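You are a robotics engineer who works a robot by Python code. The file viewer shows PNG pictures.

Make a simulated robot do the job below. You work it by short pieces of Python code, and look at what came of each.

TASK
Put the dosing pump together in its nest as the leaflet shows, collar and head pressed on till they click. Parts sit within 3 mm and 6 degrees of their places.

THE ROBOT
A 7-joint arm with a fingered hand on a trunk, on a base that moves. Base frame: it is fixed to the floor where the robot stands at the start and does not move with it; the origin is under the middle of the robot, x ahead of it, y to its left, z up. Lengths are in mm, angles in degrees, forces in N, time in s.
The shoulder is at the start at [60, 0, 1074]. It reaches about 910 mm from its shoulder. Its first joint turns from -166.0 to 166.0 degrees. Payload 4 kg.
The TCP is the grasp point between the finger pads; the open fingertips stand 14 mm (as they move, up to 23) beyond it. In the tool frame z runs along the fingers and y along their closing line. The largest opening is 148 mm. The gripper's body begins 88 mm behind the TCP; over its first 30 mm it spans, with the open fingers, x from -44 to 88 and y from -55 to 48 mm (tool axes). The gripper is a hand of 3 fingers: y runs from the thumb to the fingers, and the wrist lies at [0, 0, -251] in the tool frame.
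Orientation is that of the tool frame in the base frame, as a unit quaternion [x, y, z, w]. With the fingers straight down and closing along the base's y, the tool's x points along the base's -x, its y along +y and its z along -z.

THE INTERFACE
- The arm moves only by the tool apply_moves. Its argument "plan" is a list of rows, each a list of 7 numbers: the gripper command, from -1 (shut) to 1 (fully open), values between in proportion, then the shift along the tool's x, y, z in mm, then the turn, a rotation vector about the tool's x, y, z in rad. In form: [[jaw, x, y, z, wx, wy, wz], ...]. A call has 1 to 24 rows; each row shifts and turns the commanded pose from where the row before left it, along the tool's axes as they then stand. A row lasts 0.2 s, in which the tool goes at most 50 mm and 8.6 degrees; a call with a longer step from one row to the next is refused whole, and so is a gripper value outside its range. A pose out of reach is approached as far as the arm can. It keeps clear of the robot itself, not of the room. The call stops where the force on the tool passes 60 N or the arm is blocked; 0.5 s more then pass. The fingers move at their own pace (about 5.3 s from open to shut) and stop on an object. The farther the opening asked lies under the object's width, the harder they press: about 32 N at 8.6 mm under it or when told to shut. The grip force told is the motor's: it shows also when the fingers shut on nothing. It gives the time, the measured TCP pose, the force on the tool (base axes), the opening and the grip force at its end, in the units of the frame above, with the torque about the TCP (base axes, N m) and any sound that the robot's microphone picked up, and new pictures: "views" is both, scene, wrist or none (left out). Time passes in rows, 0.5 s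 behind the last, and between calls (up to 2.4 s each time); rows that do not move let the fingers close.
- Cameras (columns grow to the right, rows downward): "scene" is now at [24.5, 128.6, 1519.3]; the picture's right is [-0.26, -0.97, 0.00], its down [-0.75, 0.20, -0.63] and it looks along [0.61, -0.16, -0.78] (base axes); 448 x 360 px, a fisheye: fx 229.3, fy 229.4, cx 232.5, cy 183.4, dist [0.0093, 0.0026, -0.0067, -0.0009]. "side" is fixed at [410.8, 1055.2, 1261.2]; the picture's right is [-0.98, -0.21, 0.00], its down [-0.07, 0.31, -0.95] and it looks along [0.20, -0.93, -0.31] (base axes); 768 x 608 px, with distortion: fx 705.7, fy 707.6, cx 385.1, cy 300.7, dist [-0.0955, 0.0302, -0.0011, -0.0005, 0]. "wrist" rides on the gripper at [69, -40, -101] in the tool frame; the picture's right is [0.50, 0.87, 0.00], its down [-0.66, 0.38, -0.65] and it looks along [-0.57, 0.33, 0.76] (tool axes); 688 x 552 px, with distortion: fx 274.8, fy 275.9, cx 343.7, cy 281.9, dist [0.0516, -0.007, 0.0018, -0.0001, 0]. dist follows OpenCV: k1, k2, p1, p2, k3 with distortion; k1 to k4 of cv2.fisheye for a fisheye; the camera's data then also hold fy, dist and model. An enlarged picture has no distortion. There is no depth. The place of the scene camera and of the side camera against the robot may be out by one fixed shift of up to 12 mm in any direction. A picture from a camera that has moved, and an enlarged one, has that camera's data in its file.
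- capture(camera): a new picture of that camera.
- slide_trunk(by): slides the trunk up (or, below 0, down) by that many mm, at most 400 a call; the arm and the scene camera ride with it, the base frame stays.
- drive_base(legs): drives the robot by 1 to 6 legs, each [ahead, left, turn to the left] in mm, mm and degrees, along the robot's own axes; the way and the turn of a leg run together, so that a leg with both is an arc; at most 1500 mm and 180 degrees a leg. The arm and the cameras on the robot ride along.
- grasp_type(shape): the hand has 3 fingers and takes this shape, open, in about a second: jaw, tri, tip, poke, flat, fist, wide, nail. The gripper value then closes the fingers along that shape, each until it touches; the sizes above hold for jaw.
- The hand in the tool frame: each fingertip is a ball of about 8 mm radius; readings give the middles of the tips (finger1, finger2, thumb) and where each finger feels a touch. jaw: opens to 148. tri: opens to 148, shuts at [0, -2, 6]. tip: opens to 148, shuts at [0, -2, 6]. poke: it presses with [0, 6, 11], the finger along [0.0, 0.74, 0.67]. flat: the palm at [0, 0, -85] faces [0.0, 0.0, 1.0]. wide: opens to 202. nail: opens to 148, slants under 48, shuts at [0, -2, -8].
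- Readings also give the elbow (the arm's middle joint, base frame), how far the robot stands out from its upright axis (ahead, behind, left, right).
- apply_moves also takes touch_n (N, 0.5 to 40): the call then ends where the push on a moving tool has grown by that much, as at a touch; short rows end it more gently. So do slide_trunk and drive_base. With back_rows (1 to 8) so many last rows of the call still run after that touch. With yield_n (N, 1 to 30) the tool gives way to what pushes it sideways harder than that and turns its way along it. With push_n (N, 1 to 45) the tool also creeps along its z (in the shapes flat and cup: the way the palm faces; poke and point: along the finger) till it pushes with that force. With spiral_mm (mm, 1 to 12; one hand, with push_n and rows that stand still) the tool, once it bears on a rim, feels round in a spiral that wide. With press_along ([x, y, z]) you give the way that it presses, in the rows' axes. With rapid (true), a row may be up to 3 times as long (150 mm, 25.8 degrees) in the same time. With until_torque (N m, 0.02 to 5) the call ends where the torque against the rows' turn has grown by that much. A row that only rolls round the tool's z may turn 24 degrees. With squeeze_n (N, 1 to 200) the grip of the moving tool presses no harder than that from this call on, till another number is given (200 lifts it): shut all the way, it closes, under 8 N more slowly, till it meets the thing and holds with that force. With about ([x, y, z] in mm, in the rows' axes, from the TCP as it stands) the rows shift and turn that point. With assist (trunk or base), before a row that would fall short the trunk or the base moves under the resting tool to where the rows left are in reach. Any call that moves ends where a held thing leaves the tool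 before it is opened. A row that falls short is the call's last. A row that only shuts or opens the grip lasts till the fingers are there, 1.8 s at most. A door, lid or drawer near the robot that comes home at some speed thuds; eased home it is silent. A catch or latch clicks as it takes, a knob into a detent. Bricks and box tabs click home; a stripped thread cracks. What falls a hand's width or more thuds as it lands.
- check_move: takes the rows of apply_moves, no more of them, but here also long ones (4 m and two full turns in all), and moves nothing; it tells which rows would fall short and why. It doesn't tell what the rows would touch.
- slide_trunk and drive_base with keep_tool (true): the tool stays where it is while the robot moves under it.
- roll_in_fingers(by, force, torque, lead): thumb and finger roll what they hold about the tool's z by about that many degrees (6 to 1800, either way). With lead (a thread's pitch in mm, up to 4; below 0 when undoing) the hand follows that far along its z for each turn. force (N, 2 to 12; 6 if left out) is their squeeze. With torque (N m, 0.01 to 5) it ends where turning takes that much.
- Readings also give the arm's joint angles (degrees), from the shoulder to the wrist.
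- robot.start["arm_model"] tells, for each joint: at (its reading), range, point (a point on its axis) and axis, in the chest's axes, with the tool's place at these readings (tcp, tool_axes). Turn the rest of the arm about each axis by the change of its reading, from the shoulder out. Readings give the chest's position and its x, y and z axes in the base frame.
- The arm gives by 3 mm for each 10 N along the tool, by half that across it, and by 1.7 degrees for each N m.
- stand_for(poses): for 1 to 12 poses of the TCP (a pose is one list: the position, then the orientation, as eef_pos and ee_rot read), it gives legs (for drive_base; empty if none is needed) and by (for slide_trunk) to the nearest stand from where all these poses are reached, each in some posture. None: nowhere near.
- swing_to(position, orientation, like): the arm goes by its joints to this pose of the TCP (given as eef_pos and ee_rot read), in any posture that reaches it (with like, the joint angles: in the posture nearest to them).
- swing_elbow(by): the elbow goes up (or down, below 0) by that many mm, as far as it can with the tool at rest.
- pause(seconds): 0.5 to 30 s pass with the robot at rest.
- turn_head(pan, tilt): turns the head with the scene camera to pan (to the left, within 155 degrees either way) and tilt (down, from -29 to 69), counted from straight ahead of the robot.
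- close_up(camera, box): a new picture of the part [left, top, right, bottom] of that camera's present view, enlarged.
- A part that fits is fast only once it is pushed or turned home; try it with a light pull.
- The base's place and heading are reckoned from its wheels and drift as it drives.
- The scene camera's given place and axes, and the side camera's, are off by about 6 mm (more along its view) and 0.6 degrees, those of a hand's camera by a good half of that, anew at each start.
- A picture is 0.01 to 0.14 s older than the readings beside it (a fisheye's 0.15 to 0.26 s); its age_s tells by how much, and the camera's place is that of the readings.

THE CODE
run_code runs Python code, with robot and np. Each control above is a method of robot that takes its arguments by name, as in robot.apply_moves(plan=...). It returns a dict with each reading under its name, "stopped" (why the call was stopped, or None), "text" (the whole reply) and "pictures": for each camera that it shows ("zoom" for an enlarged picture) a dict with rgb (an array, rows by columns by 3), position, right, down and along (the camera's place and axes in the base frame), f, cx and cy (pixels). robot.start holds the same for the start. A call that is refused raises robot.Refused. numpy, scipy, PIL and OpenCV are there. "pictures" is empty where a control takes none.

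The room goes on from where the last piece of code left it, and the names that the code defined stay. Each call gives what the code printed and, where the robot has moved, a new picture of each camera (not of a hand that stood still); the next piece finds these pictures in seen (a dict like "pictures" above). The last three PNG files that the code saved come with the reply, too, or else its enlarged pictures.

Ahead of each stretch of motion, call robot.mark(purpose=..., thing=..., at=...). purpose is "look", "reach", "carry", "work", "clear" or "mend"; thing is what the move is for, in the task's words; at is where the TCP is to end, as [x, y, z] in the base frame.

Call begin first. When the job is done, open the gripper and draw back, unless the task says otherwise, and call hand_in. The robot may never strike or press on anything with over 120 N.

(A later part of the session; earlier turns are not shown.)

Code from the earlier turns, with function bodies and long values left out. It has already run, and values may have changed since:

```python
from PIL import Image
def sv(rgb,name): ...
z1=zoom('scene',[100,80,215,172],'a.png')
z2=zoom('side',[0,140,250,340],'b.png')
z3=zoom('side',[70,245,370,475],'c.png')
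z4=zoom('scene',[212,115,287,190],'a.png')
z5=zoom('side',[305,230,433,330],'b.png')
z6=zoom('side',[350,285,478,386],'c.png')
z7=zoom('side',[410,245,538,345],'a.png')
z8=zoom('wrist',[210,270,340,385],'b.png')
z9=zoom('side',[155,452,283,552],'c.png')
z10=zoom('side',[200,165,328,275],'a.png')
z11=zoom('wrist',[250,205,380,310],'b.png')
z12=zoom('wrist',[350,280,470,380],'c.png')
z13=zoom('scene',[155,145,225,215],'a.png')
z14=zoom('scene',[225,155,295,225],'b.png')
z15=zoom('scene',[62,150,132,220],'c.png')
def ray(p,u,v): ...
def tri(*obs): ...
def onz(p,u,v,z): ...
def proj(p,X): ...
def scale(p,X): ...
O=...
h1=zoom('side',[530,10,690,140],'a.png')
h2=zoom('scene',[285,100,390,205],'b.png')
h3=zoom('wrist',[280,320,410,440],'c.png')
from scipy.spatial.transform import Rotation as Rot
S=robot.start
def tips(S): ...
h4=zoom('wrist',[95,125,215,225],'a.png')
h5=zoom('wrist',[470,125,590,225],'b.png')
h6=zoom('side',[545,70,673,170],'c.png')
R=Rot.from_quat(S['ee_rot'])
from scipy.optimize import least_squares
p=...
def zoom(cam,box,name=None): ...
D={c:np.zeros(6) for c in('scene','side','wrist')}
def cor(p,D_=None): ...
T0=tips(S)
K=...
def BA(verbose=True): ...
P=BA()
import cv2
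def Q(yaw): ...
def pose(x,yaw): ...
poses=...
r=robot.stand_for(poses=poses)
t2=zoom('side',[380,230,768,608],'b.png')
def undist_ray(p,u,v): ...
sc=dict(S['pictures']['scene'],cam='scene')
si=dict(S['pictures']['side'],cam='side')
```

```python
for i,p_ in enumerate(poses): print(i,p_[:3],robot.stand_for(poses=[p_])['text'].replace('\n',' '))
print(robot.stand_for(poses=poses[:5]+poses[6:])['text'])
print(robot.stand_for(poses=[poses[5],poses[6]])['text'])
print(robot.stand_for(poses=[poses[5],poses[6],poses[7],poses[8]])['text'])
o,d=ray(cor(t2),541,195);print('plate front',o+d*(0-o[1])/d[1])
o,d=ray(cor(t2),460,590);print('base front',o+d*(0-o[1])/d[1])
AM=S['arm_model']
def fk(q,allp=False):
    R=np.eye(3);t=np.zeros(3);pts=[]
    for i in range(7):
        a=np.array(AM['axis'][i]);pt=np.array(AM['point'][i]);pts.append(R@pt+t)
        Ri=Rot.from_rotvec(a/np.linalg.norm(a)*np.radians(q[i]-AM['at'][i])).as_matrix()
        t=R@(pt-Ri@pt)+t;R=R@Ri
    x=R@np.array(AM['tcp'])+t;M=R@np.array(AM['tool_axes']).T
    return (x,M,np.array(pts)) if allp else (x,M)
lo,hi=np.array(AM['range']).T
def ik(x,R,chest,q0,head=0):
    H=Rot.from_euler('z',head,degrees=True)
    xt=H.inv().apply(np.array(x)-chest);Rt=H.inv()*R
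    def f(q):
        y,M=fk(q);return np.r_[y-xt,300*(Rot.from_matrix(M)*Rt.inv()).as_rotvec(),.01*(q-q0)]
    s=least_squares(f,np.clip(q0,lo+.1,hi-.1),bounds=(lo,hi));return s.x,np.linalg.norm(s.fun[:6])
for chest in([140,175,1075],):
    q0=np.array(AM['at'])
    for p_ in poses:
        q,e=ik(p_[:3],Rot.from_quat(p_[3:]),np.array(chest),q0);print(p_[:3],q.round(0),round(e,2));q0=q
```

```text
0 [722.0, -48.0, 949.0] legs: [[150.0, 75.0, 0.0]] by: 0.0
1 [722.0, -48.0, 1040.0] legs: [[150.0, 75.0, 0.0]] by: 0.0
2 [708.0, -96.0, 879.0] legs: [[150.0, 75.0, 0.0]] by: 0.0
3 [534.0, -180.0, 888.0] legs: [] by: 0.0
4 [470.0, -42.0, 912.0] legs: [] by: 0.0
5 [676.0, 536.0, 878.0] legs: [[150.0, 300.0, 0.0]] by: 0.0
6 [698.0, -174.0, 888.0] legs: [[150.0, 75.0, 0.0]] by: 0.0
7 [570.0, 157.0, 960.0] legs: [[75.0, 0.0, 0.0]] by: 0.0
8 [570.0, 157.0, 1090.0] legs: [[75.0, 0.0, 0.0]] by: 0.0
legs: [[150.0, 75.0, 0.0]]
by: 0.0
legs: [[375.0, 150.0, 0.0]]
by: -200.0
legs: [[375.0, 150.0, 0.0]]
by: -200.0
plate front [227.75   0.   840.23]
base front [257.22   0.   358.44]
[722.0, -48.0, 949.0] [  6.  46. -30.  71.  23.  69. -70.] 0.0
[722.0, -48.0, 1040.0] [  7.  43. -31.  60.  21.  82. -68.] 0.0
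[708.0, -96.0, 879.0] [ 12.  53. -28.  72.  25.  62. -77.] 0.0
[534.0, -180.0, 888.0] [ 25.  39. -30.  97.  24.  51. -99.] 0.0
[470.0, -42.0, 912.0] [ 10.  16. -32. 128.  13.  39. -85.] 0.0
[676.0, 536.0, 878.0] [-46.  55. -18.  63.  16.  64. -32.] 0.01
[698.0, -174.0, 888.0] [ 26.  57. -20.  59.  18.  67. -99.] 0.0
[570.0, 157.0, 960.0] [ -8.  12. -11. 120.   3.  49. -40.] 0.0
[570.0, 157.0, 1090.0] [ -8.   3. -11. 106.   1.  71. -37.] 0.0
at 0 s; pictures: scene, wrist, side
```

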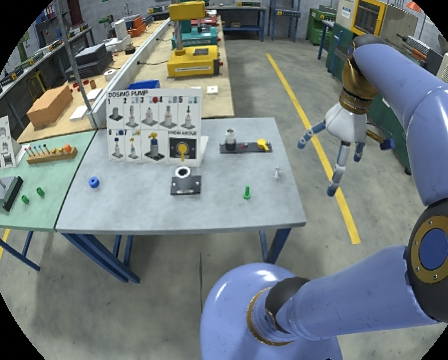

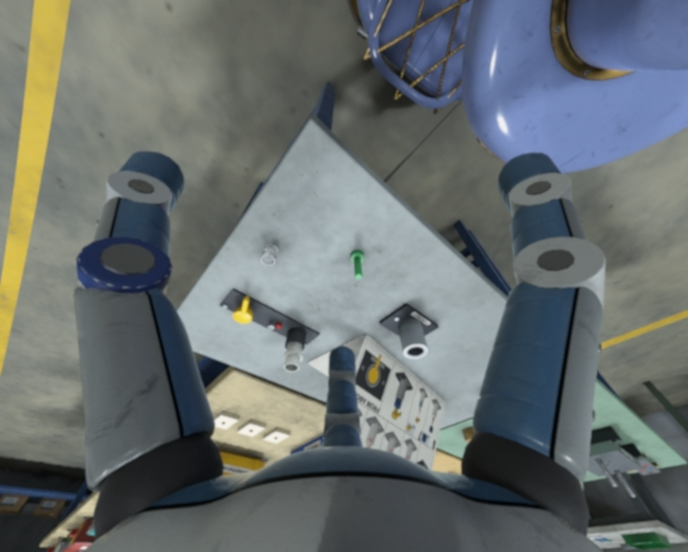

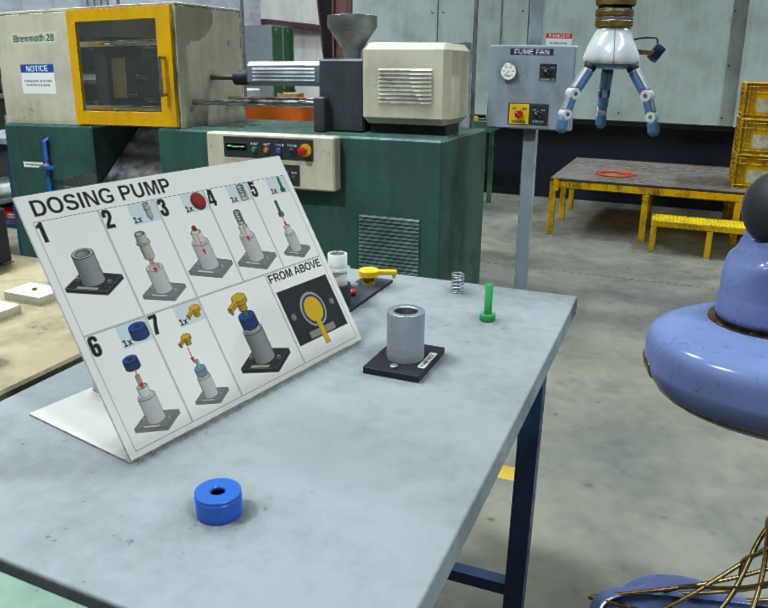

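```python
def rel(x0,R0,x1,R1,g=1):
    return [float(g)]+R0.inv().apply(np.array(x1,float)-x0).tolist()+(R0.inv()*R1).as_rotvec().tolist()
x0=np.array(S['eef_pos']);R0=Rot.from_quat(S['ee_rot'])
for b in ([125,168,0],[110,168,0]):
  for i in (1,5,6):
    p_=poses[i]
    for dz in(0,90):
        r=robot.check_move(plan=[rel(x0,R0,np.array(p_[:3])-b+[0,0,dz],Rot.from_quat(p_[3:]))]);print(b,i,dz,r['text'])
```

```text
[125, 168, 0] 1 0 every row is in reach
fingertips at the last pose, as now bent (base frame): [[591.0, -135.0, 1035.0], [671.0, -253.0, 1035.0], [529.0, -263.0, 1035.0]]
[125, 168, 0] 1 90 every row is in reach
fingertips at the last pose, as now bent (base frame): [[592.0, -135.0, 1125.0], [671.0, -253.0, 1125.0], [530.0, -263.0, 1125.0]]
[125, 168, 0] 5 0 every row is in reach
fingertips at the last pose, as now bent (base frame): [[509.0, 438.0, 873.0], [632.0, 367.0, 873.0], [509.0, 296.0, 873.0]]
[125, 168, 0] 5 90 every row is in reach
fingertips at the last pose, as now bent (base frame): [[509.0, 438.0, 963.0], [632.0, 367.0, 963.0], [509.0, 296.0, 963.0]]
[125, 168, 0] 6 0 every row is in reach
fingertips at the last pose, as now bent (base frame): [[538.0, -269.0, 883.0], [655.0, -350.0, 883.0], [526.0, -410.0, 883.0]]
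[125, 168, 0] 6 90 every row is in reach
fingertips at the last pose, as now bent (base frame): [[539.0, -269.0, 973.0], [655.0, -350.0, 973.0], [527.0, -410.0, 973.0]]
[110, 168, 0] 1 0 every row is in reach
fingertips at the last pose, as now bent (base frame): [[606.0, -135.0, 1035.0], [686.0, -253.0, 1035.0], [544.0, -263.0, 1035.0]]
[110, 168, 0] 1 90 would fall short: row 1 (row 1: the arm is stretched; short by 7.0 mm and 1.0 degrees; the last pose is in reach with the trunk moved by 50.0 mm; with assist the robot looks for a place from which the rows are in reach)
fingertips at the last pose, as now bent (base frame): [[607.0, -135.0, 1125.0], [686.0, -253.0, 1125.0], [545.0, -263.0, 1125.0]]
[110, 168, 0] 5 0 every row is in reach
fingertips at the last pose, as now bent (base frame): [[524.0, 438.0, 873.0], [647.0, 367.0, 873.0], [524.0, 296.0, 873.0]]
[110, 168, 0] 5 90 every row is in reach
fingertips at the last pose, as now bent (base frame): [[524.0, 438.0, 963.0], [647.0, 367.0, 963.0], [524.0, 296.0, 963.0]]
[110, 168, 0] 6 0 every row is in reach
fingertips at the last pose, as now bent (base frame): [[553.0, -268.0, 883.0], [670.0, -350.0, 883.0], [541.0, -410.0, 883.0]]
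[110, 168, 0] 6 90 every row is in reach
fingertips at the last pose, as now bent (base frame): [[554.0, -268.0, 973.0], [670.0, -350.0, 973.0], [542.0, -410.0, 973.0]]
at 0 s; pictures: scene, wrist, side
```

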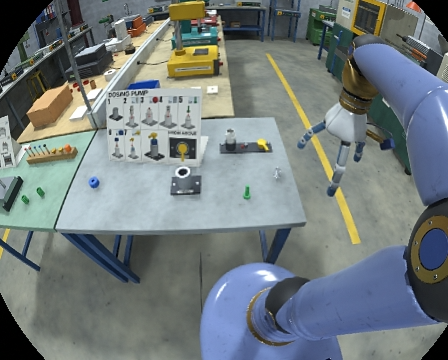

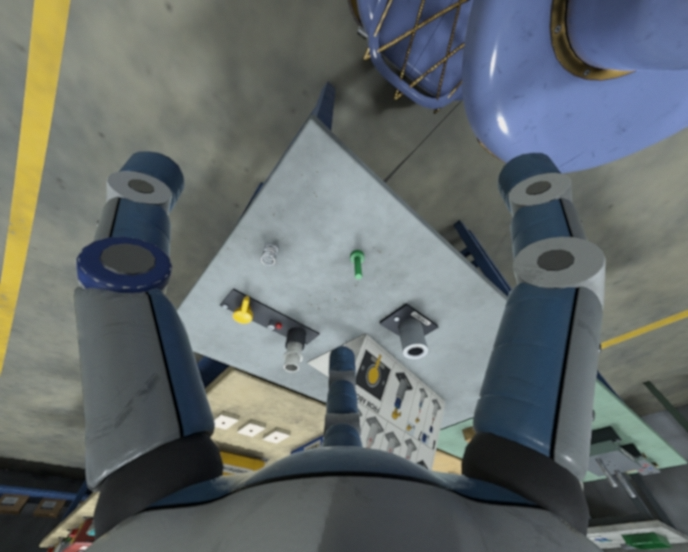

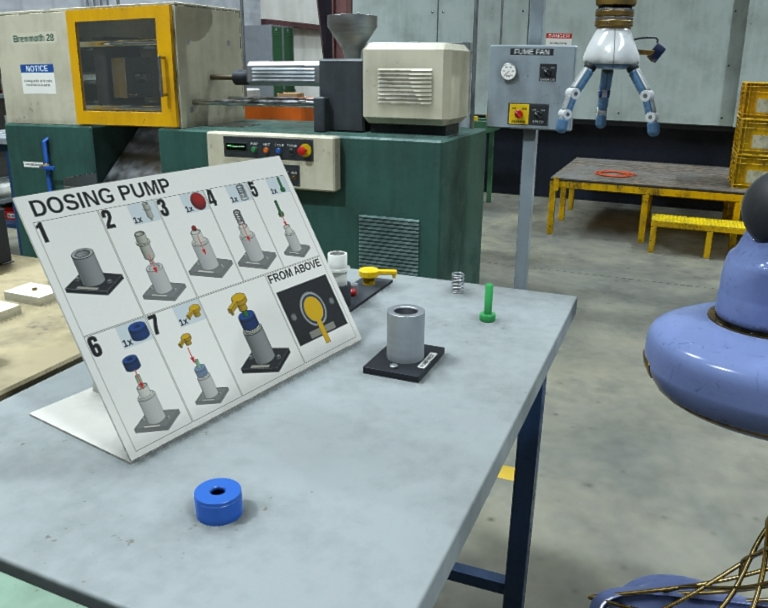

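```python
robot.mark(purpose='reach',thing='pump body',at=[424,-2,1168])
S=robot.drive_base(legs=[[122,168,0]]);print(S['text'])
```

```text
clock: 1.8
eef_pos: [425.3, -5.1, 1168.9]
ee_rot: [0.001, 1.0, 0.0, 0.0]
contact_force: [0.0, 1.3, -0.2]
wrist_torque: [-0.01, -0.01, 0.0]
gripper_width: 147.8
gripper_force: 0.1
shape: jaw
fingertips: [[71.0, 40.6, 5.7], [-70.7, 40.8, 5.7], [0.0, -82.2, 5.9]]
joint angles: [-9.6, -14.4, -35.8, 105.9, -8.4, 85.9, -114.7]
elbow: [135.2, 135.8, 1405.5]
trunk travel left (down, up): [-509.0, 81.0]
robot x, y, heading: [122.3, 166.8, -0.0]
stands out: [386.0, 349.0, 321.0, 301.0]
chest position: [123.7, 167.2, 1074.8]
chest axes: [[1.0, -0.003, -0.0003], [0.003, 1.0, -0.0004], [0.0003, 0.0004, 1.0]]
head pan, tilt: [-14.8, 50.9]
at 2 s; pictures: scene, wrist, side
```

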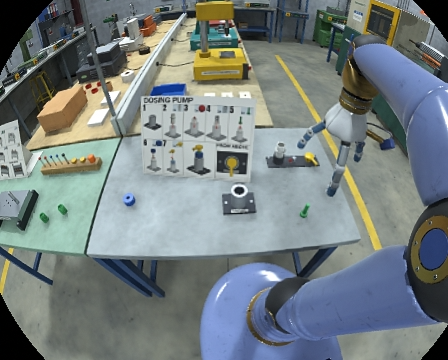

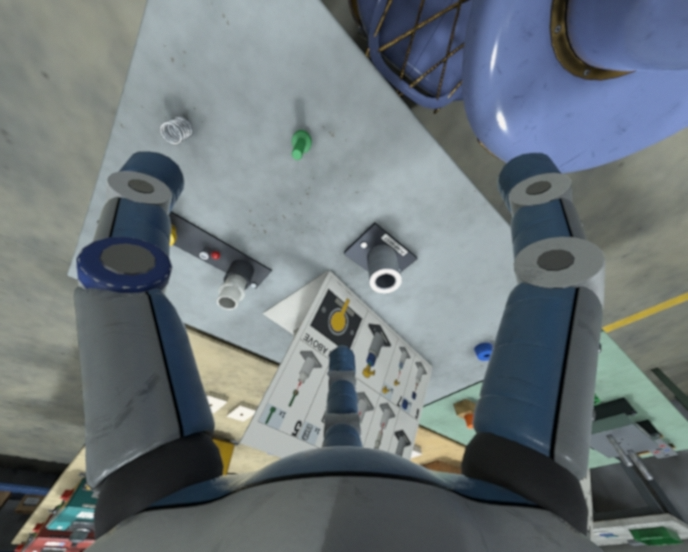

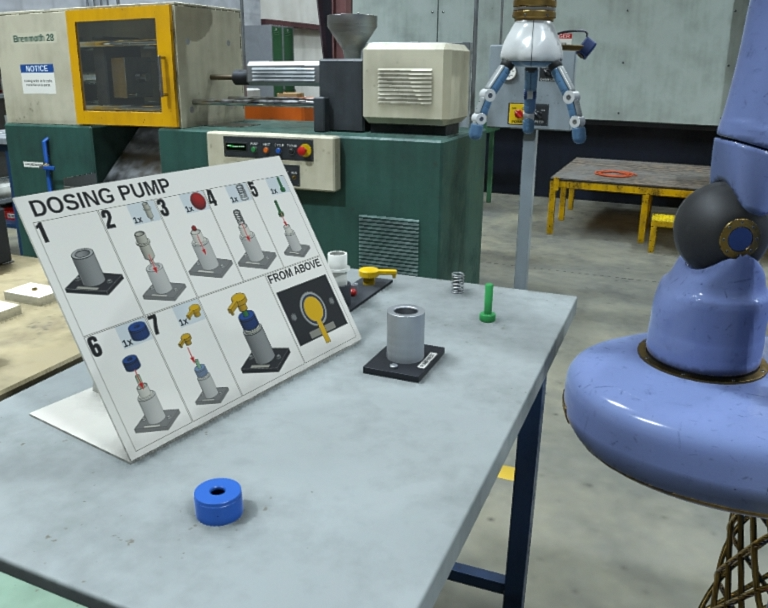

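```python
from PIL import ImageDraw
def cap(cam):
    p=robot.capture(camera=cam)['pictures'][cam];p['cam']=cam;return p
def rawuv(p,X):
    q=cor(p);d=np.array(X,float)-q['position'];c=np.array([[[d@q['right'],d@q['down'],d@q['along']]]])
    Kc=np.array([[p['f'],0,p['cx']],[0,p['fy'],p['cy']],[0,0,1]])
    if p['model']=='fisheye': return cv2.fisheye.projectPoints(c,np.zeros(3),np.zeros(3),Kc,np.array(p['dist']))[0][0,0]
    return cv2.projectPoints(c,np.zeros(3),np.zeros(3),Kc,np.array(p['dist']))[0][0,0]
SZ={'scene':(448,360),'side':(768,608),'wrist':(688,552)}
def look(cam,X,w=None,name=None):
    p=cap(cam);u,v=rawuv(p,X);W,H=SZ[cam]
    w=w or W/6;h=w*H/W if cam!='scene' else w
    u=np.clip(u,w/2,W-w/2);v=np.clip(v,h/2,H-h/2)
    return zoom(cam,[u-w/2,v-h/2,u+w/2,v+h/2],name)
def circ(c,r,n=72):
    a=np.linspace(0,2*np.pi,n,endpoint=False);return np.array(c)+np.c_[r*np.cos(a),r*np.sin(a),0*a]
def show(p,name,pts=(),circles=(),k=1):
    im=Image.fromarray(np.asarray(p['rgb']).astype('uint8'));im=im.resize((im.width*k,im.height*k),Image.BICUBIC);d=ImageDraw.Draw(im);q=cor(p)
    for X in pts:
        u,v=(proj(q,X)+.5)*k-.5;d.line([u-4,v,u+4,v],fill='magenta');d.line([u,v-4,u,v+4],fill='magenta')
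    for c,r in circles:
        for u,v in (proj(q,circ(c,r))+.5)*k-.5: d.ellipse([u-.8,v-.8,u+.8,v+.8],fill='magenta')
    im.save(name)
def inview(p):
    H,W=p['rgb'].shape[:2]
    return {k:proj(cor(p),X).round(0).tolist() for k,X in P.items() if (0<proj(cor(p),X)).all() and (proj(cor(p),X)<[W,H]).all()}
def handeye(S,p):
    R=Rot.from_quat(S['ee_rot']);return R.inv().apply(p['position']-np.array(S['eef_pos'])),np.round(R.inv().apply([p['right'],p['down'],p['along']]),4).tolist()
w1=look('wrist',[712,-70,900],120,'a.png');print(inview(w1))
w2=look('wrist',[570,140,900],120,'b.png');print(inview(w2))
w3=look('wrist',[500,-110,890],180,'c.png');print(inview(w3))
print(handeye(S,w1));print(seen['side']['position'],seen['side']['along'],seen['scene']['position'],seen['scene']['along'])
```

```text
{'bodytop': [342.0, 454.0], 'ball': [281.0, 181.0], 'post': [214.0, 185.0], 'trayFL': [598.0, 272.0]}
{'nesttop': [407.0, 379.0], 'nestFL': [590.0, 252.0], 'nestFR': [349.0, 52.0], 'boltL': [476.0, 317.0], 'boltR': [284.0, 173.0], 'leafFR': [91.0, 317.0]}
{'springtop': [85.0, 255.0], 'plungtop': [557.0, 327.0], 'spouttip': [53.0, 527.0]}
(array([  68.52,  -39.14, -101.9 ]), [[0.4987, 0.8667, -0.0003], [-0.6562, 0.3773, -0.6534], [-0.5662, 0.3261, 0.7569]])
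[ 410.8 1055.2 1261.2] [ 0.2  -0.93 -0.31] [ 148.9  295.6 1519.3] [ 0.61 -0.16 -0.78]
at 2 s; pictures: a.png, b.png, c.png
```

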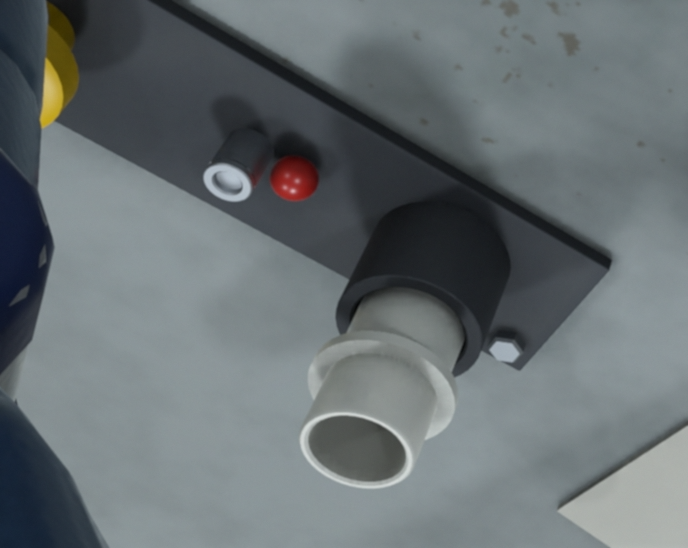

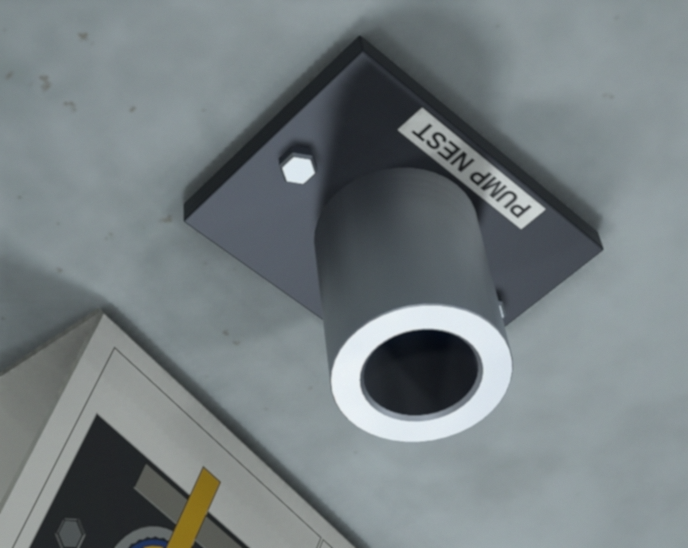

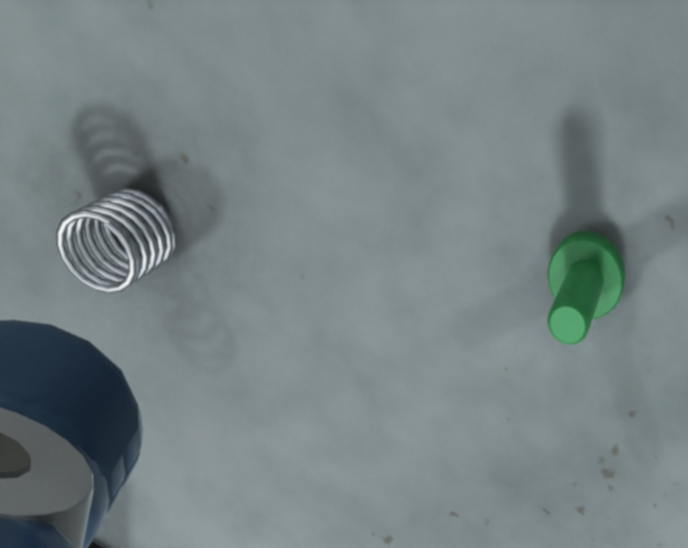

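```python
s1=look('scene',[705,-110,900],75,'a.png');print(inview(s1))
s2=look('scene',[580,150,900],75,'b.png');print(inview(s2))
T1=tips(S);h7=look('side',T1.mean(0),140,'c.png');print(proj(cor(h7),T1),scale(h7,T1[0]))
s3=look('scene',P['collartop'],75);s4=look('scene',P['plungtop'],75)
```

```text
{'bodytop': [134.0, 171.0], 'ball': [182.0, 258.0], 'post': [204.0, 242.0], 'headtop': [294.0, 229.0], 'springtop': [423.0, 396.0], 'trayboltR': [323.0, 231.0], 'trayFR': [354.0, 283.0], 'trayFL': [59.0, 296.0], 'spouttip': [328.0, 285.0]}
{'nesttop': [215.0, 198.0], 'nestFL': [121.0, 334.0], 'nestFR': [315.0, 323.0], 'boltL': [137.0, 269.0], 'boltR': [286.0, 261.0], 'trayFL': [384.0, 64.0], 'leafFR': [275.0, 153.0]}
[[663.97 328.55]
 [102.57 314.45]
 [386.03 283.2 ]] 0.2571324429492766
at 2 s; pictures: a.png, b.png, c.png
```

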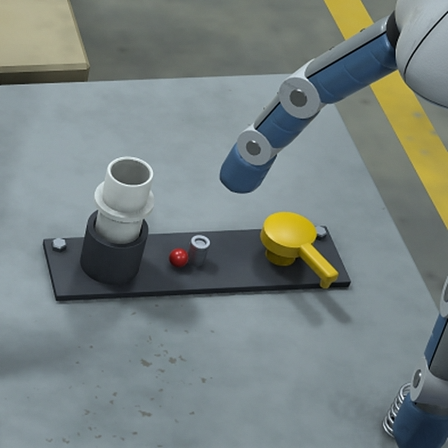

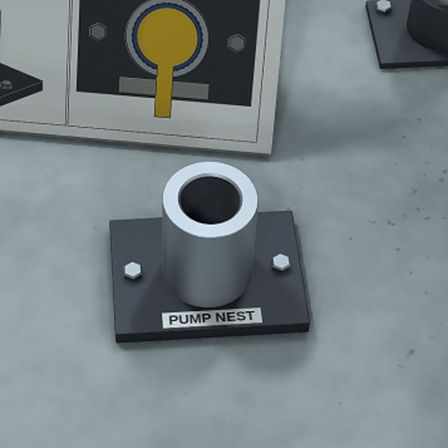

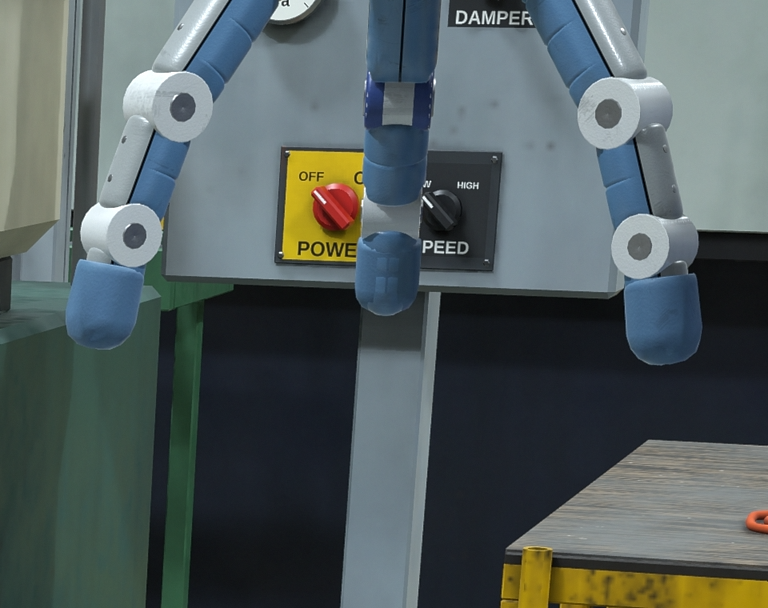

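```python
from scipy.interpolate import CubicSpline
from scipy.spatial.transform import Slerp
STOPS=[robot.start,S]
for p in (z8,z11,z12,h3,h4,h5,z1,z4,z13,z14,z15,h2,h1,h6): p['stop']=0
for p in (w1,w2,w3,s1,s2,s3,s4,h7): p['stop']=1
_zoom=zoom
def zoom(cam,box,name=None):
    p=_zoom(cam,box,name);p['stop']=len(STOPS)-1;return p
def G(w): return float(np.clip(2*w/148-1,-1,1))
cx=np.array([425.8,-4.3,1169.0]);cR=Q(0)
def bez(pts,t):
    pts=[np.array(p,float)[None]*np.ones((len(t),1)) for p in pts]
    while len(pts)>1: pts=[a*(1-t[:,None])+b*t[:,None] for a,b in zip(pts,pts[1:])]
    return pts[0]
def rounded(pts,rad=25):
    pts=[np.array(p,float) for p in pts];out=[pts[0]]
    rads=rad if hasattr(rad,'__len__') else [rad]*len(pts)
    for i in range(1,len(pts)-1):
        a,b,c=pts[i-1:i+2];la,lc=np.linalg.norm(a-b),np.linalg.norm(c-b)
        ra=min(rads[i-1],la*(.5 if i>1 else 1));rc=min(rads[i-1],lc*(.5 if i<len(pts)-2 else 1))
        out+=list(bez([b+(a-b)/la*ra,b,b+(c-b)/lc*rc],np.linspace(0,1,15)))
    out.append(pts[-1]);return np.array(out)
def mkrows(pts,R1,g,n,rad=25,rot=(0,1),ease=.25):
    C=rounded([cx]+list(pts),rad);L=np.r_[0,np.cumsum(np.linalg.norm(np.diff(C,axis=0),axis=1))]
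    t=(np.arange(n)+.5)/n;v=np.minimum(1,np.minimum(t,1-t)/ease) if ease else np.ones(n);s=np.cumsum(v)/v.sum()
    X=np.c_[[np.interp(s*L[-1],L,C[:,k]) for k in range(3)]].T
    R1=cR if R1 is None else R1
    rv=(cR.inv()*R1).as_rotvec();rows=[];x,R=cx,cR
    for i in range(n):
        Ri=cR*Rot.from_rotvec(rv*np.clip((s[i]-rot[0])/(rot[1]-rot[0]),0,1))
        rows.append(rel(x,R,X[i],Ri,g(s[i]) if callable(g) else g));x,R=X[i],Ri
    return rows
CH=np.array([123.7,167.2,1074.8])
def fkw(S):
    x,M=fk(S['joint angles']);return x+CH+[0,0,81-S['trunk travel left (down, up)'][1]],Rot.from_matrix(M)
def run(rows,**kw):
    global S,cx,cR
    S=robot.apply_moves(plan=rows,**kw)
    for r in rows:
        cx=cx+cR.apply(r[1:4]);cR=cR*Rot.from_rotvec(r[4:])
    S['cmd']=cx.copy();STOPS.append(S)
    skip=('elbow','robot x','stands','chest axes','head pan','shape')
    print('\n'.join(l for l in S['text'].split('\n') if not l.startswith(skip)))
    x,R=fkw(S);print('cmd',cx,'fk',x,'rot err read/fk',np.degrees((Rot.from_quat(S['ee_rot'])*cR.inv()).as_rotvec()),np.degrees((R*cR.inv()).as_rotvec()),'stopped',S['stopped'])
    return S
robot.mark(purpose='reach',thing='pump body',at=[721,-47,985])
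rows=mkrows([[721,-47,1030],[721,-47,985]],Q(-56),G(52),19,rad=60,rot=(0,.85))
print(robot.check_move(plan=rows)['text'])
run(rows);
```

```text
every row is in reach
fingertips at the last pose, as now bent (base frame): [[715.0, 33.0, 980.0], [794.0, -85.0, 980.0], [653.0, -95.0, 980.0]]
clock: 6.1
eef_pos: [722.3, -49.7, 984.8]
ee_rot: [0.472, 0.882, 0.0, -0.001]
contact_force: [-0.2, 0.2, 0.2]
wrist_torque: [-0.01, 0.0, -0.01]
gripper_width: 50.4
gripper_force: 0.1
fingertips: [[29.3, 17.1, 6.0], [-28.7, 16.8, 6.2], [-0.2, -34.0, 5.9]]
joint angles: [3.2, 48.5, -36.8, 62.1, 27.4, 77.4, -70.0]
joints allow a turn about the tool's z of: [260.0, -110.0]
trunk travel left (down, up): [-509.0, 81.0]
chest position: [124.8, 166.7, 1074.6]
cmd [721. -47. 985.] fk [723.85 -45.86 985.89] rot err read/fk [ 0.05  0.1  -0.31] [ 0.08  0.07 -0.07] stopped None
at 6 s; pictures: scene, wrist, side
```

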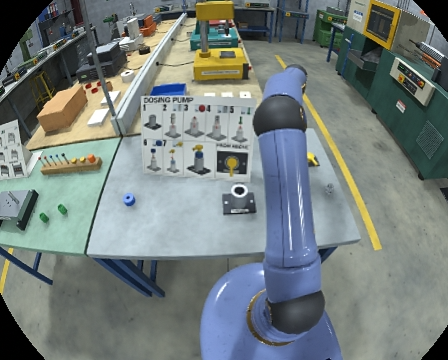

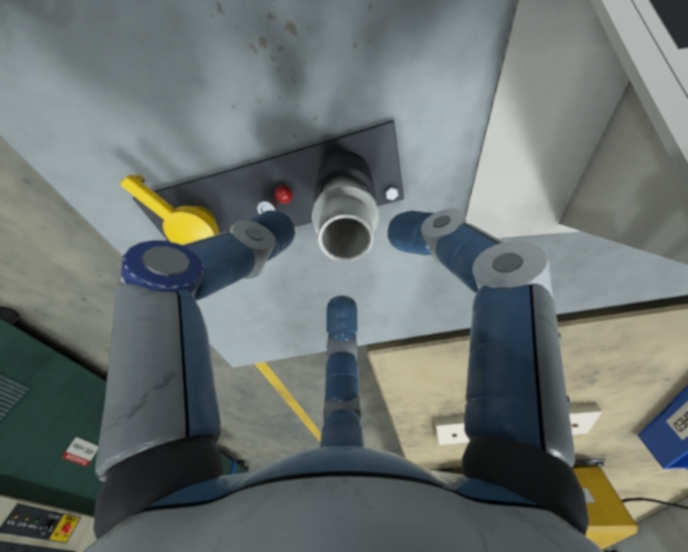

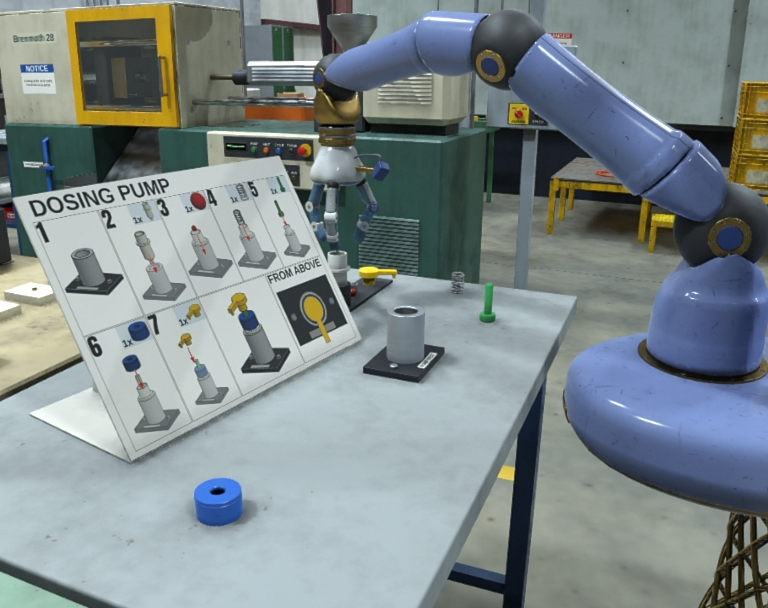

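```python
w4=zoom('wrist',[240,105,450,275],'a.png');print(inview(w4),proj(cor(w4),tips(S)))
w5=zoom('wrist',[105,140,265,268],'b.png');print(inview(w5))
h8=zoom('side',[270,170,430,297],'c.png');print(proj(cor(h8),tips(S)),inview(h8),scale(h8,cx))
w6=zoom('wrist',[285,260,400,352])
print(handeye(S,w4))
```

```text
{'bodytop': [328.0, 443.0], 'ball': [129.0, 289.0], 'post': [70.0, 340.0], 'trayFL': [494.0, 58.0]} [[533.59 435.52]
 [324.09 679.05]
 [105.77 435.09]]
{'post': [659.0, 302.0], 'headtop': [331.0, 410.0], 'trayboltR': [292.0, 467.0], 'trayFR': [98.0, 256.0], 'spouttip': [127.0, 175.0]}
[[302.28 357.12]
 [251.94 320.24]
 [416.17 325.11]] {'bodytop': [324.0, 399.0], 'ball': [398.0, 585.0], 'post': [405.0, 544.0], 'headtop': [475.0, 476.0], 'trayboltR': [465.0, 505.0], 'trayFR': [589.0, 526.0], 'spouttip': [596.0, 516.0]} 0.34770703581708656
(array([  69.6 ,  -40.22, -100.74]), [[0.5001, 0.8659, 0.0021], [-0.6541, 0.3794, -0.6543], [-0.5673, 0.326, 0.7562]])
at 6 s; pictures: a.png, b.png, c.png
```

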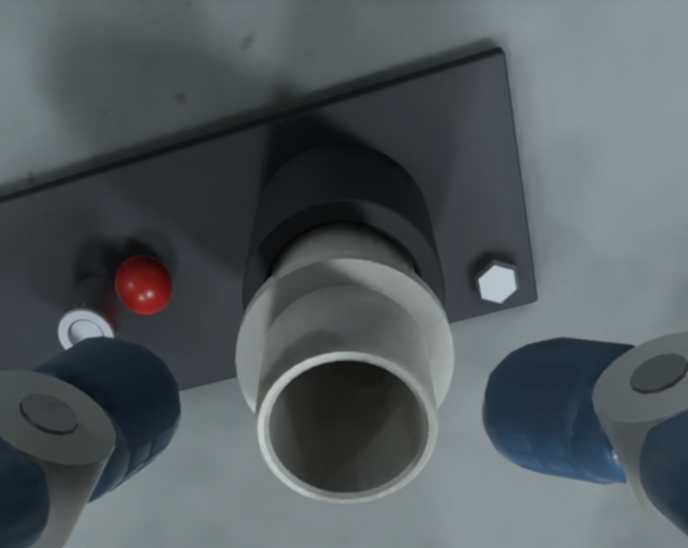

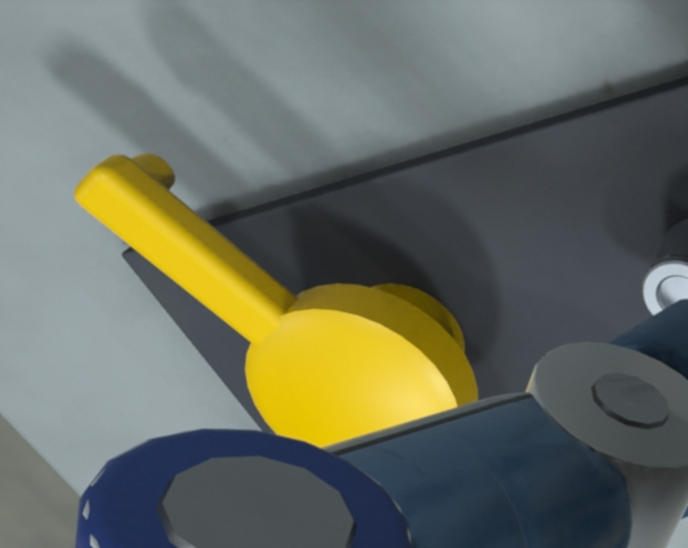

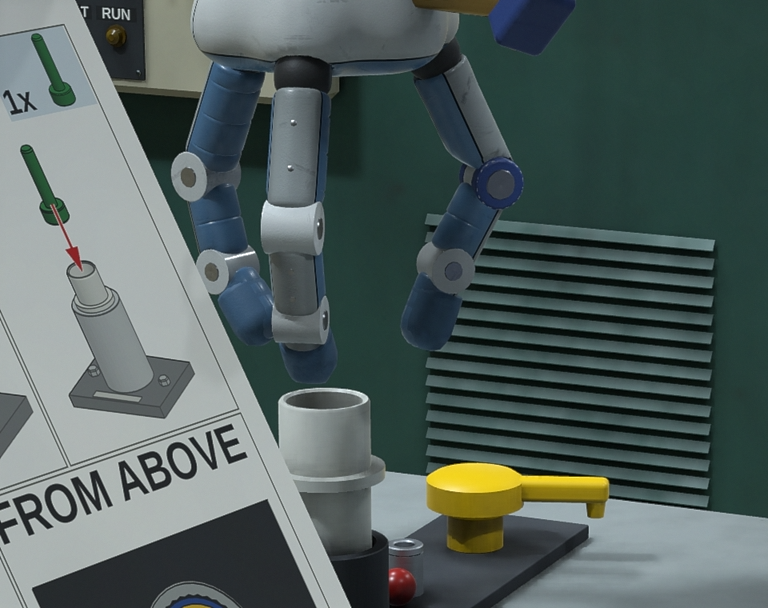

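```python
from scipy.ndimage import map_coordinates,gaussian_filter
# constant true cameras; one tool pose for each stop
Hn_t=np.array([69.,-40,-101]);Hn_R=Rot.from_matrix(np.array([[0.4994,0.8663,0.0],[-0.6556,0.3785,-0.6533],[-0.5663,0.3259,0.757]]).T)
def RM(p): return Rot.from_matrix(np.array([p['right'],p['down'],p['along']]).T)
REF={'side':(np.array(z5['position']),RM(z5)),'scene0':(np.array(z4['position']),RM(z4)),'scene':(np.array(s1['position']),RM(s1))}
D['scene0']=D['scene'].copy()
TP={}
def toolpose(i,TP_=None):
    s=STOPS[i];d=(TP if TP_ is None else TP_).get(i,np.zeros(6))
    return np.array(s['eef_pos'])+d[:3],Rot.from_rotvec(np.radians(d[3:]))*Rot.from_quat(s['ee_rot'])
def cor(p,D_=None,TP_=None):
    D_=D_ or D;c=p['cam'];i=p.get('stop',len(STOPS)-1)
    if c=='wrist':
        x,R=toolpose(i,TP_);o,M=x+R.apply(Hn_t),R*Hn_R
    else:
        if c=='scene' and i==0: c='scene0'
        o,M=REF[c]
        if c=='scene': o=o+[0,0,81-STOPS[i]['trunk travel left (down, up)'][1]]
    d=D_[c];q=dict(p);q['position']=o+M.apply(d[:3]);q['right'],q['down'],q['along']=(M*Rot.from_rotvec(np.radians(d[3:]))).as_matrix().T
    return q
O['bodytop']+=[(w1,356.5,449.5),(s1,129.5,172),(w4,347.5,428.5)]
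O['ball']+=[(w1,294.5,178.5),(s1,179,258),(w4,143.5,285)]
O['post']+=[(w1,227.5,182),(s1,200.5,242.5),(w4,86,334)]
O['trayFL']+=[(w1,610,268),(s1,56,296),(w4,505,54)]
O['trayFR']+=[(s1,351,283),(w5,122,254)]
O['trayboltL']=[(z4,62,186),(w1,506,351),(s1,59,243),(w4,497,285)]
O['trayBL']=[(w1,520,370),(w4,538,300),(z4,48.5,182),(s1,42.5,239.5)]
O['nesttop']+=[(w2,421.5,373.5),(s2,210,199)]
O['nestFL']+=[(w2,603,248),(s2,116,334)]
O['nestFR']+=[(w2,362,50),(s2,310,323)]
O['nestBR']=[(w2,184,220),(z12,178,241),(s2,293,210),(z13,302.5,198)]
O['boltL']+=[(s2,132.5,269.5)];O['boltR']+=[(w2,298,170),(s2,281,261)]
O['leafFR']+=[(w2,104,314),(s2,272,153)]
O['springtop']+=[(w3,96.5,251)];O['plungtop']+=[(w3,567,325)]
K=[(h6,643,367,0,.6),(h6,98,354,1,.6),(h6,329,328,2,.6),(h2,160,375,0,1),(h2,54,223,1,1),(h2,262,260,2,1),
   (h3,331,180,1,.5),(h4,346,279,2,.8),(h5,328,286,0,.8),
   (h7,663,331,0,.6),(h7,102,316,1,.6),(h7,386,285,2,.6),(h8,308,359,0,.6),(h8,427,325,2,.6),
   (w4,117,400,2,.6),(w4,547,406,0,.6)]
from scipy.sparse import lil_matrix
def BA(verbose=True):
    names=list(O);cams=['scene0','scene','side','wrist']
    st=sorted({p['stop'] for o in O.values() for p,_,_ in o if p['cam']=='wrist'}|{k[0]['stop'] for k in K})
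    x0=np.concatenate([D[c] for c in cams]+[TP.get(i,np.zeros(6)) for i in st]+[tri(*[(cor(p),u,v) for p,u,v in O[k]])[0] for k in names]);n0=24+6*len(st)
    def un(x): return {c:x[6*j:6*j+6] for j,c in enumerate(cams)},{i:x[24+6*j:30+6*j] for j,i in enumerate(st)}
    def res(x):
        D_,TP_=un(x);r=[];cache={}
        def C(p):
            if id(p) not in cache: cache[id(p)]=cor(p,D_,TP_)
            return cache[id(p)]
        for c,s,a in(('scene',9,.6),('side',9,.6),('wrist',3,.35)): r+=list(D_[c][:3]/s)+list(D_[c][3:]/a)
        r+=list((D_['scene']-D_['scene0'])/[3,3,3,.25,.25,.25])
        for i in st:
            r+=list(TP_[i]/([3,3,1,.12,.12,.3] if i==0 else [1.2,1.2,1.2,.12,.12,.2]))
            if 'cmd' in STOPS[i]: r+=list((toolpose(i,TP_)[0]-STOPS[i]['cmd'])/1.2)
        for p,u,v,j,s in K:
            xx,R=toolpose(p['stop'],TP_);X=xx+R.apply(STOPS[p['stop']]['fingertips'][j] if np.isscalar(j) else j)
            q=C(p);r+=list((proj(q,X)-[u,v])*scale(q,X)/s)
        for i,k in enumerate(names):
            X=x[n0+3*i:n0+3*i+3]
            for p,u,v in O[k]:
                q=C(p);r+=list((proj(q,X)-[u,v])*scale(q,X)/(1.5 if k in('headtop','spouttip') else .25))
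        return np.array(r)
    s=least_squares(res,x0,loss='soft_l1',max_nfev=25);x=s.x
    a,b=un(x);D.update(a);TP.update(b)
    P={k:x[n0+3*i:n0+3*i+3] for i,k in enumerate(names)}
    if verbose:
        print(D,s.cost);print({i:(toolpose(i)[0],TP[i]) for i in st})
        for i,k in enumerate(names): print(k,P[k],'res',tri(*[(cor(p),u,v) for p,u,v in O[k]])[1])
    return P
P=BA()
def tipsw(i):
    x,R=toolpose(i);return x+R.apply(STOPS[i]['fingertips'])
b=P['bodytop']
show(w4,'a.png',list(P.values())+list(tipsw(2)),[(b,15.5),(b,13.5),(b-[0,0,26],20.5),(b-[0,0,51],22),(P['post'],7)],2)
show(z5,'b.png',list(P.values()),[(b,15.5),(b-[0,0,26],20.5),(b-[0,0,30],20.5),(b-[0,0,51],22),(P['post'],7),(P['nesttop'],26),(P['nesttop'],17.5)],2)
```

```text
{'scene': array([ 0.92,  3.41, 14.42,  0.18,  0.04, -0.39]), 'side': array([-2.14,  5.96, 15.67, -0.22,  0.31, -0.34]), 'wrist': array([-0.14,  0.37, -3.28, -0.02,  0.47,  0.05]), 'scene0': array([-1.84,  3.82, 15.41,  0.24,  0.07, -0.39])} 56.661533276275236
{0: (array([ 303.83, -169.88, 1168.28]), array([ 1.63, -0.08,  0.18,  0.04,  0.01,  0.2 ])), 1: (array([ 426.55,   -4.84, 1168.22]), array([ 1.25,  0.26, -0.68, -0.02, -0.05, -0.  ])), 2: (array([720.75, -48.56, 985.22]), array([-1.55,  1.14,  0.42,  0.03,  0.02, -0.02]))}
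bodytop [722.85 -47.19 956.04] res [0.11 0.23 0.41 0.25 0.61 0.24]
ball [709.35 -95.15 874.36] res [0.23 0.17 0.27 0.13 0.11 0.08]
post [ 710.44 -110.45  885.59] res [0.16 0.17 0.27 0.27 0.25 0.2 ]
headtop [ 698.74 -173.27  894.82] res [0.42 0.37 0.73]
springtop [ 535.07 -179.91  895.63] res [0.44 0.21 0.14 0.33]
plungtop [471.1  -41.15 922.29] res [0.59 0.2  0.34 0.46]
nesttop [570.18 158.25 937.95] res [0.51 0.04 0.22 0.23 0.16]
nestFL [541.59 218.58 870.5 ] res [0.3  0.16 0.21 0.11 0.02]
nestFR [521.29 112.13 870.69] res [0.87 0.22 0.51 0.29 0.13]
collartop [675.03 536.88 884.36] res [0.05 0.05]
boltL [578.12 200.12 875.56] res [0.1  0.09 0.16]
boltR [562.44 116.27 875.56] res [0.21 0.13 0.19 0.08]
trayboltR [ 711.45 -211.66  871.59] res [0.1 0.1]
trayFR [ 661.32 -211.77  866.07] res [0.47 0.56 0.08 0.19 0.05]
trayFL [703.11   2.05 865.2 ] res [0.29 0.37 0.37 0.36 0.11]
leafFR [647.1   94.96 866.51] res [0.18 0.51 0.28 0.24 0.64]
spouttip [ 652.79 -181.46  879.78] res [0.64 0.31 0.92]
trayboltL [749.65 -16.84 870.49] res [0.31 0.37 0.19 0.34]
trayBL [760.86  -8.98 865.55] res [0.22 0.25 0.39 0.31]
nestBR [598.13  97.13 871.52] res [0.27 0.55 0.32 0.29]
at 6 s; pictures: a.png, b.png
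```

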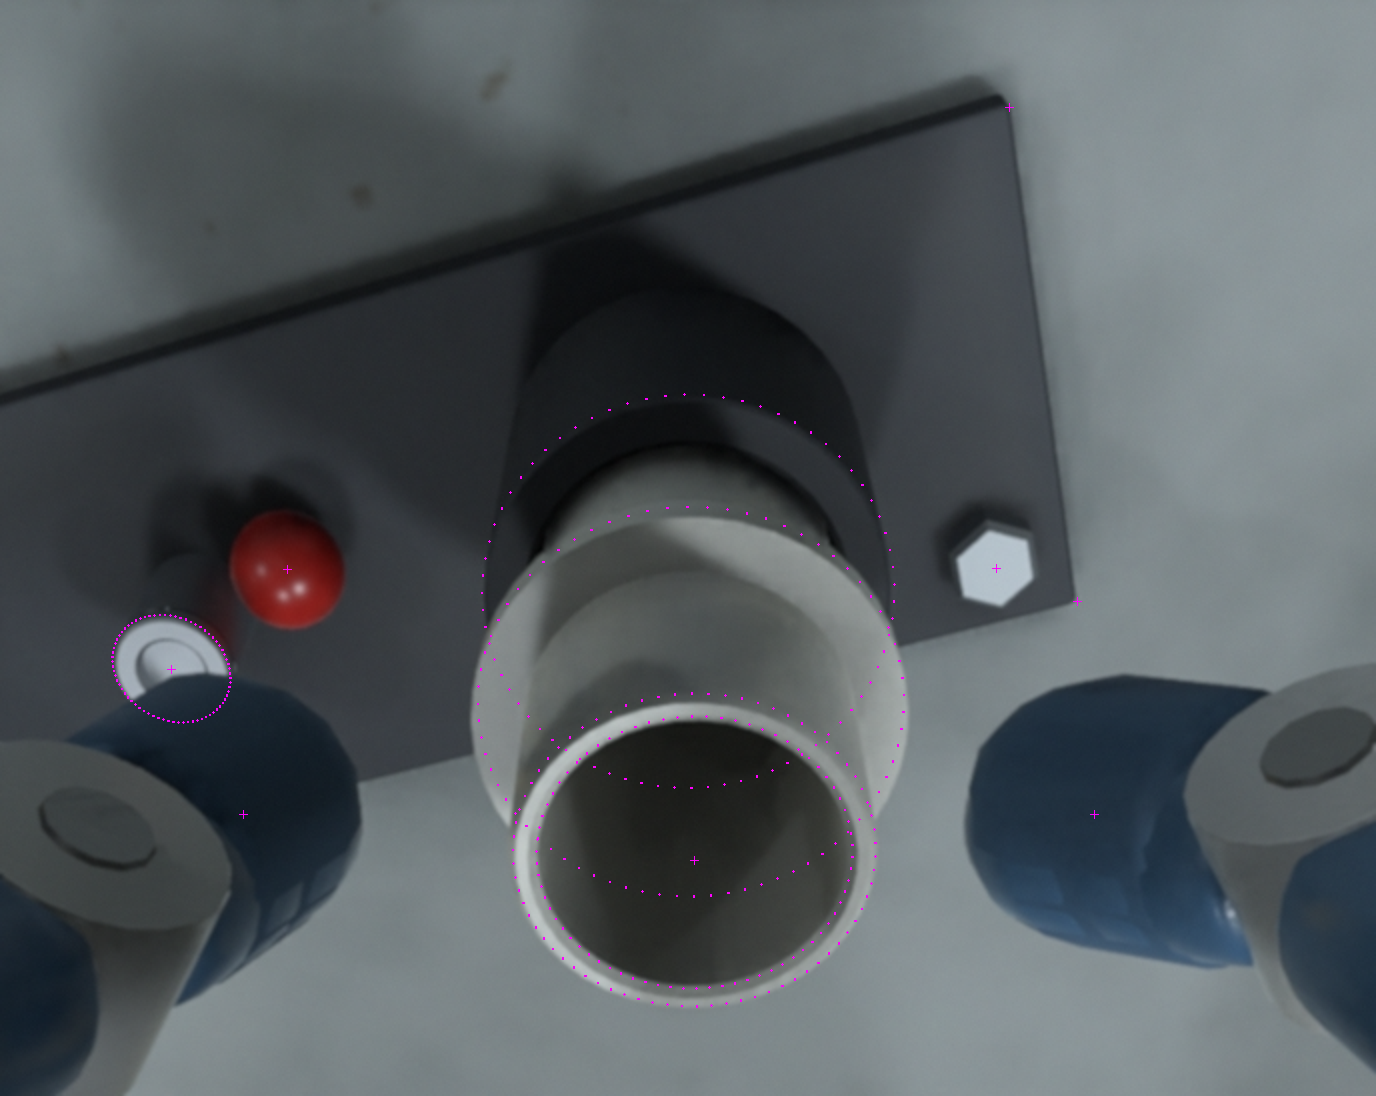

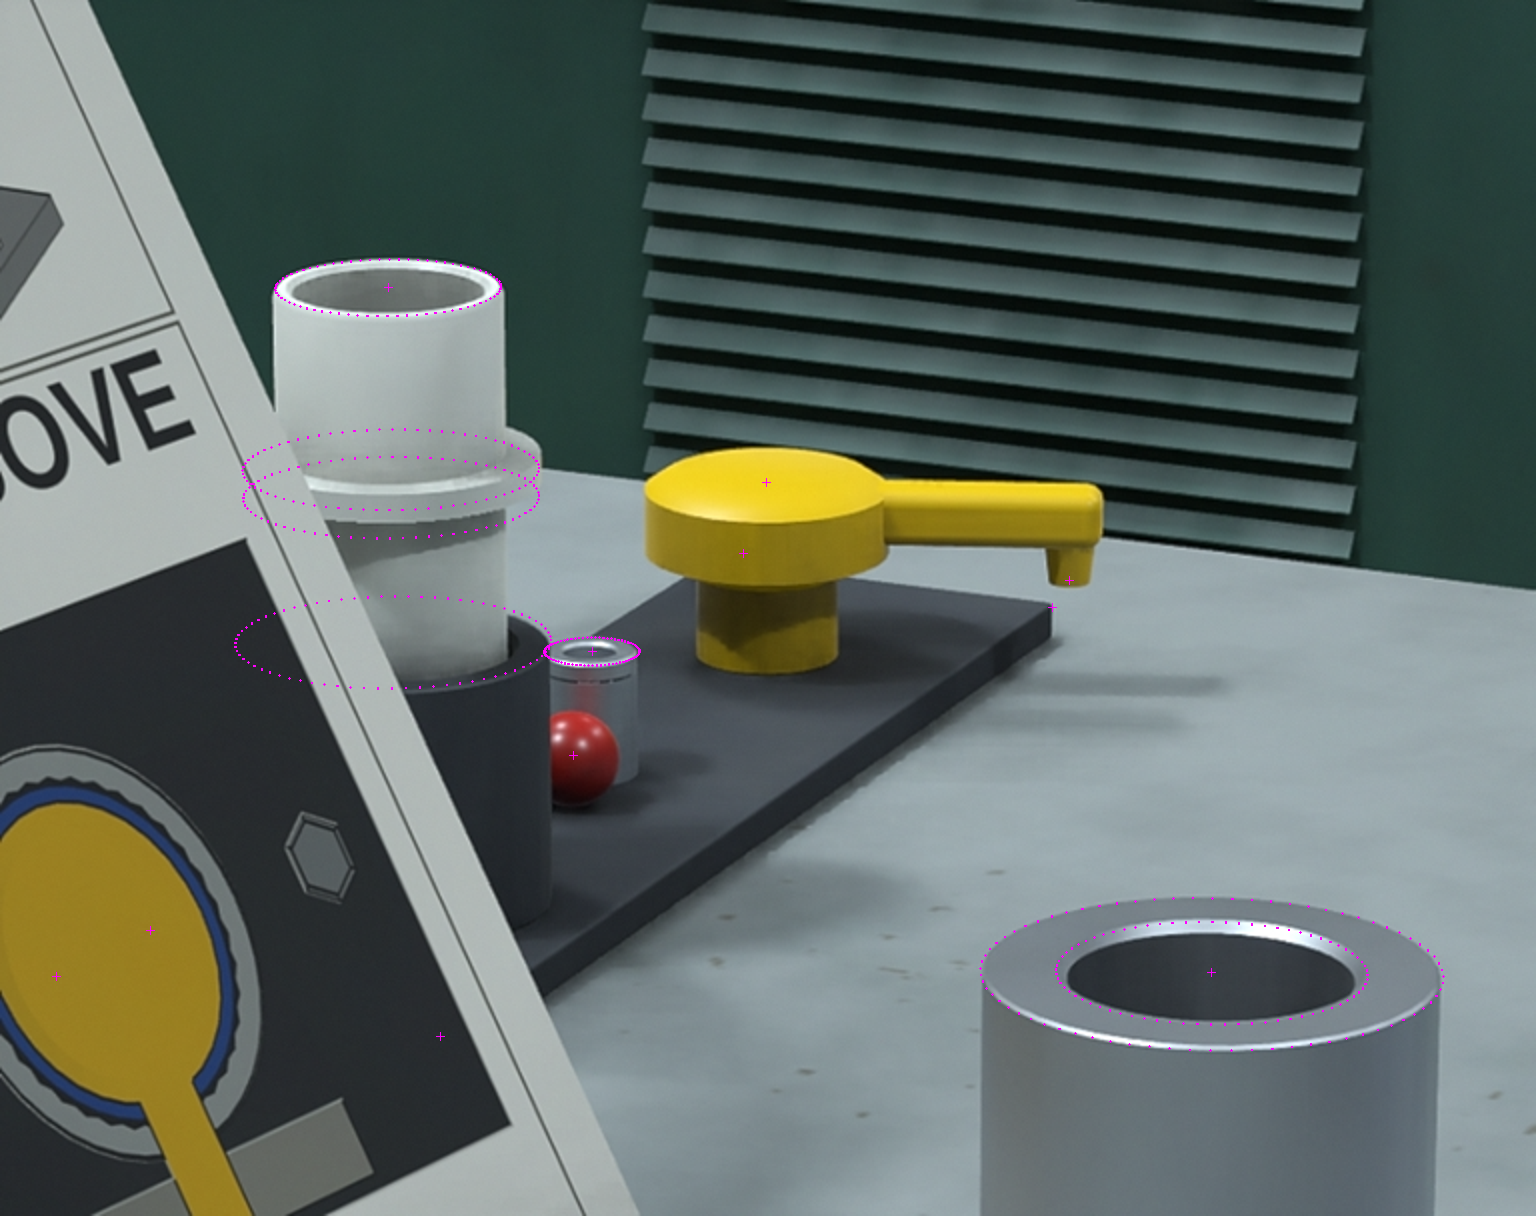

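```python
cx=toolpose(2)[0].copy()
robot.mark(purpose='reach',thing='pump body',at=[722.9,-47.2,951])
rows=mkrows([[722.9,-47.2,970],[722.9,-47.2,951]],None,G(52),6,rad=10)
Z=lambda g,n=1:[[float(g),0,0,0,0,0,0] for _ in range(n)]
run(rows+Z(-1,2),squeeze_n=15);
w7=zoom('wrist',[250,180,440,333],'a.png')
h9=zoom('side',[280,200,408,301],'b.png')
```

```text
clock: 9.1
eef_pos: [721.7, -49.0, 950.8]
ee_rot: [0.472, 0.882, 0.0, 0.0]
contact_force: [1.0, 0.3, -0.4]
mean force: [-0.14, -0.24, 0.72]
wrist_torque: [-0.02, -0.02, 0.02]
gripper_width: 26.7
gripper_force: 14.7
fingertips: [[19.5, 11.3, 5.4], [-19.0, 10.5, 4.5], [-0.5, -20.3, 6.6]]
touch: [[13.9, 7.3, 4.1], [-14.0, 8.2, 5.3], [-0.3, -15.1, 6.4]]
joint angles: [2.9, 49.9, -35.6, 65.9, 27.8, 72.4, -70.7]
joints allow a turn about the tool's z of: [260.0, -120.0]
trunk travel left (down, up): [-509.0, 81.0]
chest position: [124.9, 166.7, 1074.6]
cmd [722.9 -47.2 951. ] fk [722.87 -44.74 950.54] rot err read/fk [ 0.    0.   -0.31] [ 0.04  0.15 -0.09] stopped None
at 9 s; pictures: scene, wrist, side, a.png, b.png
```

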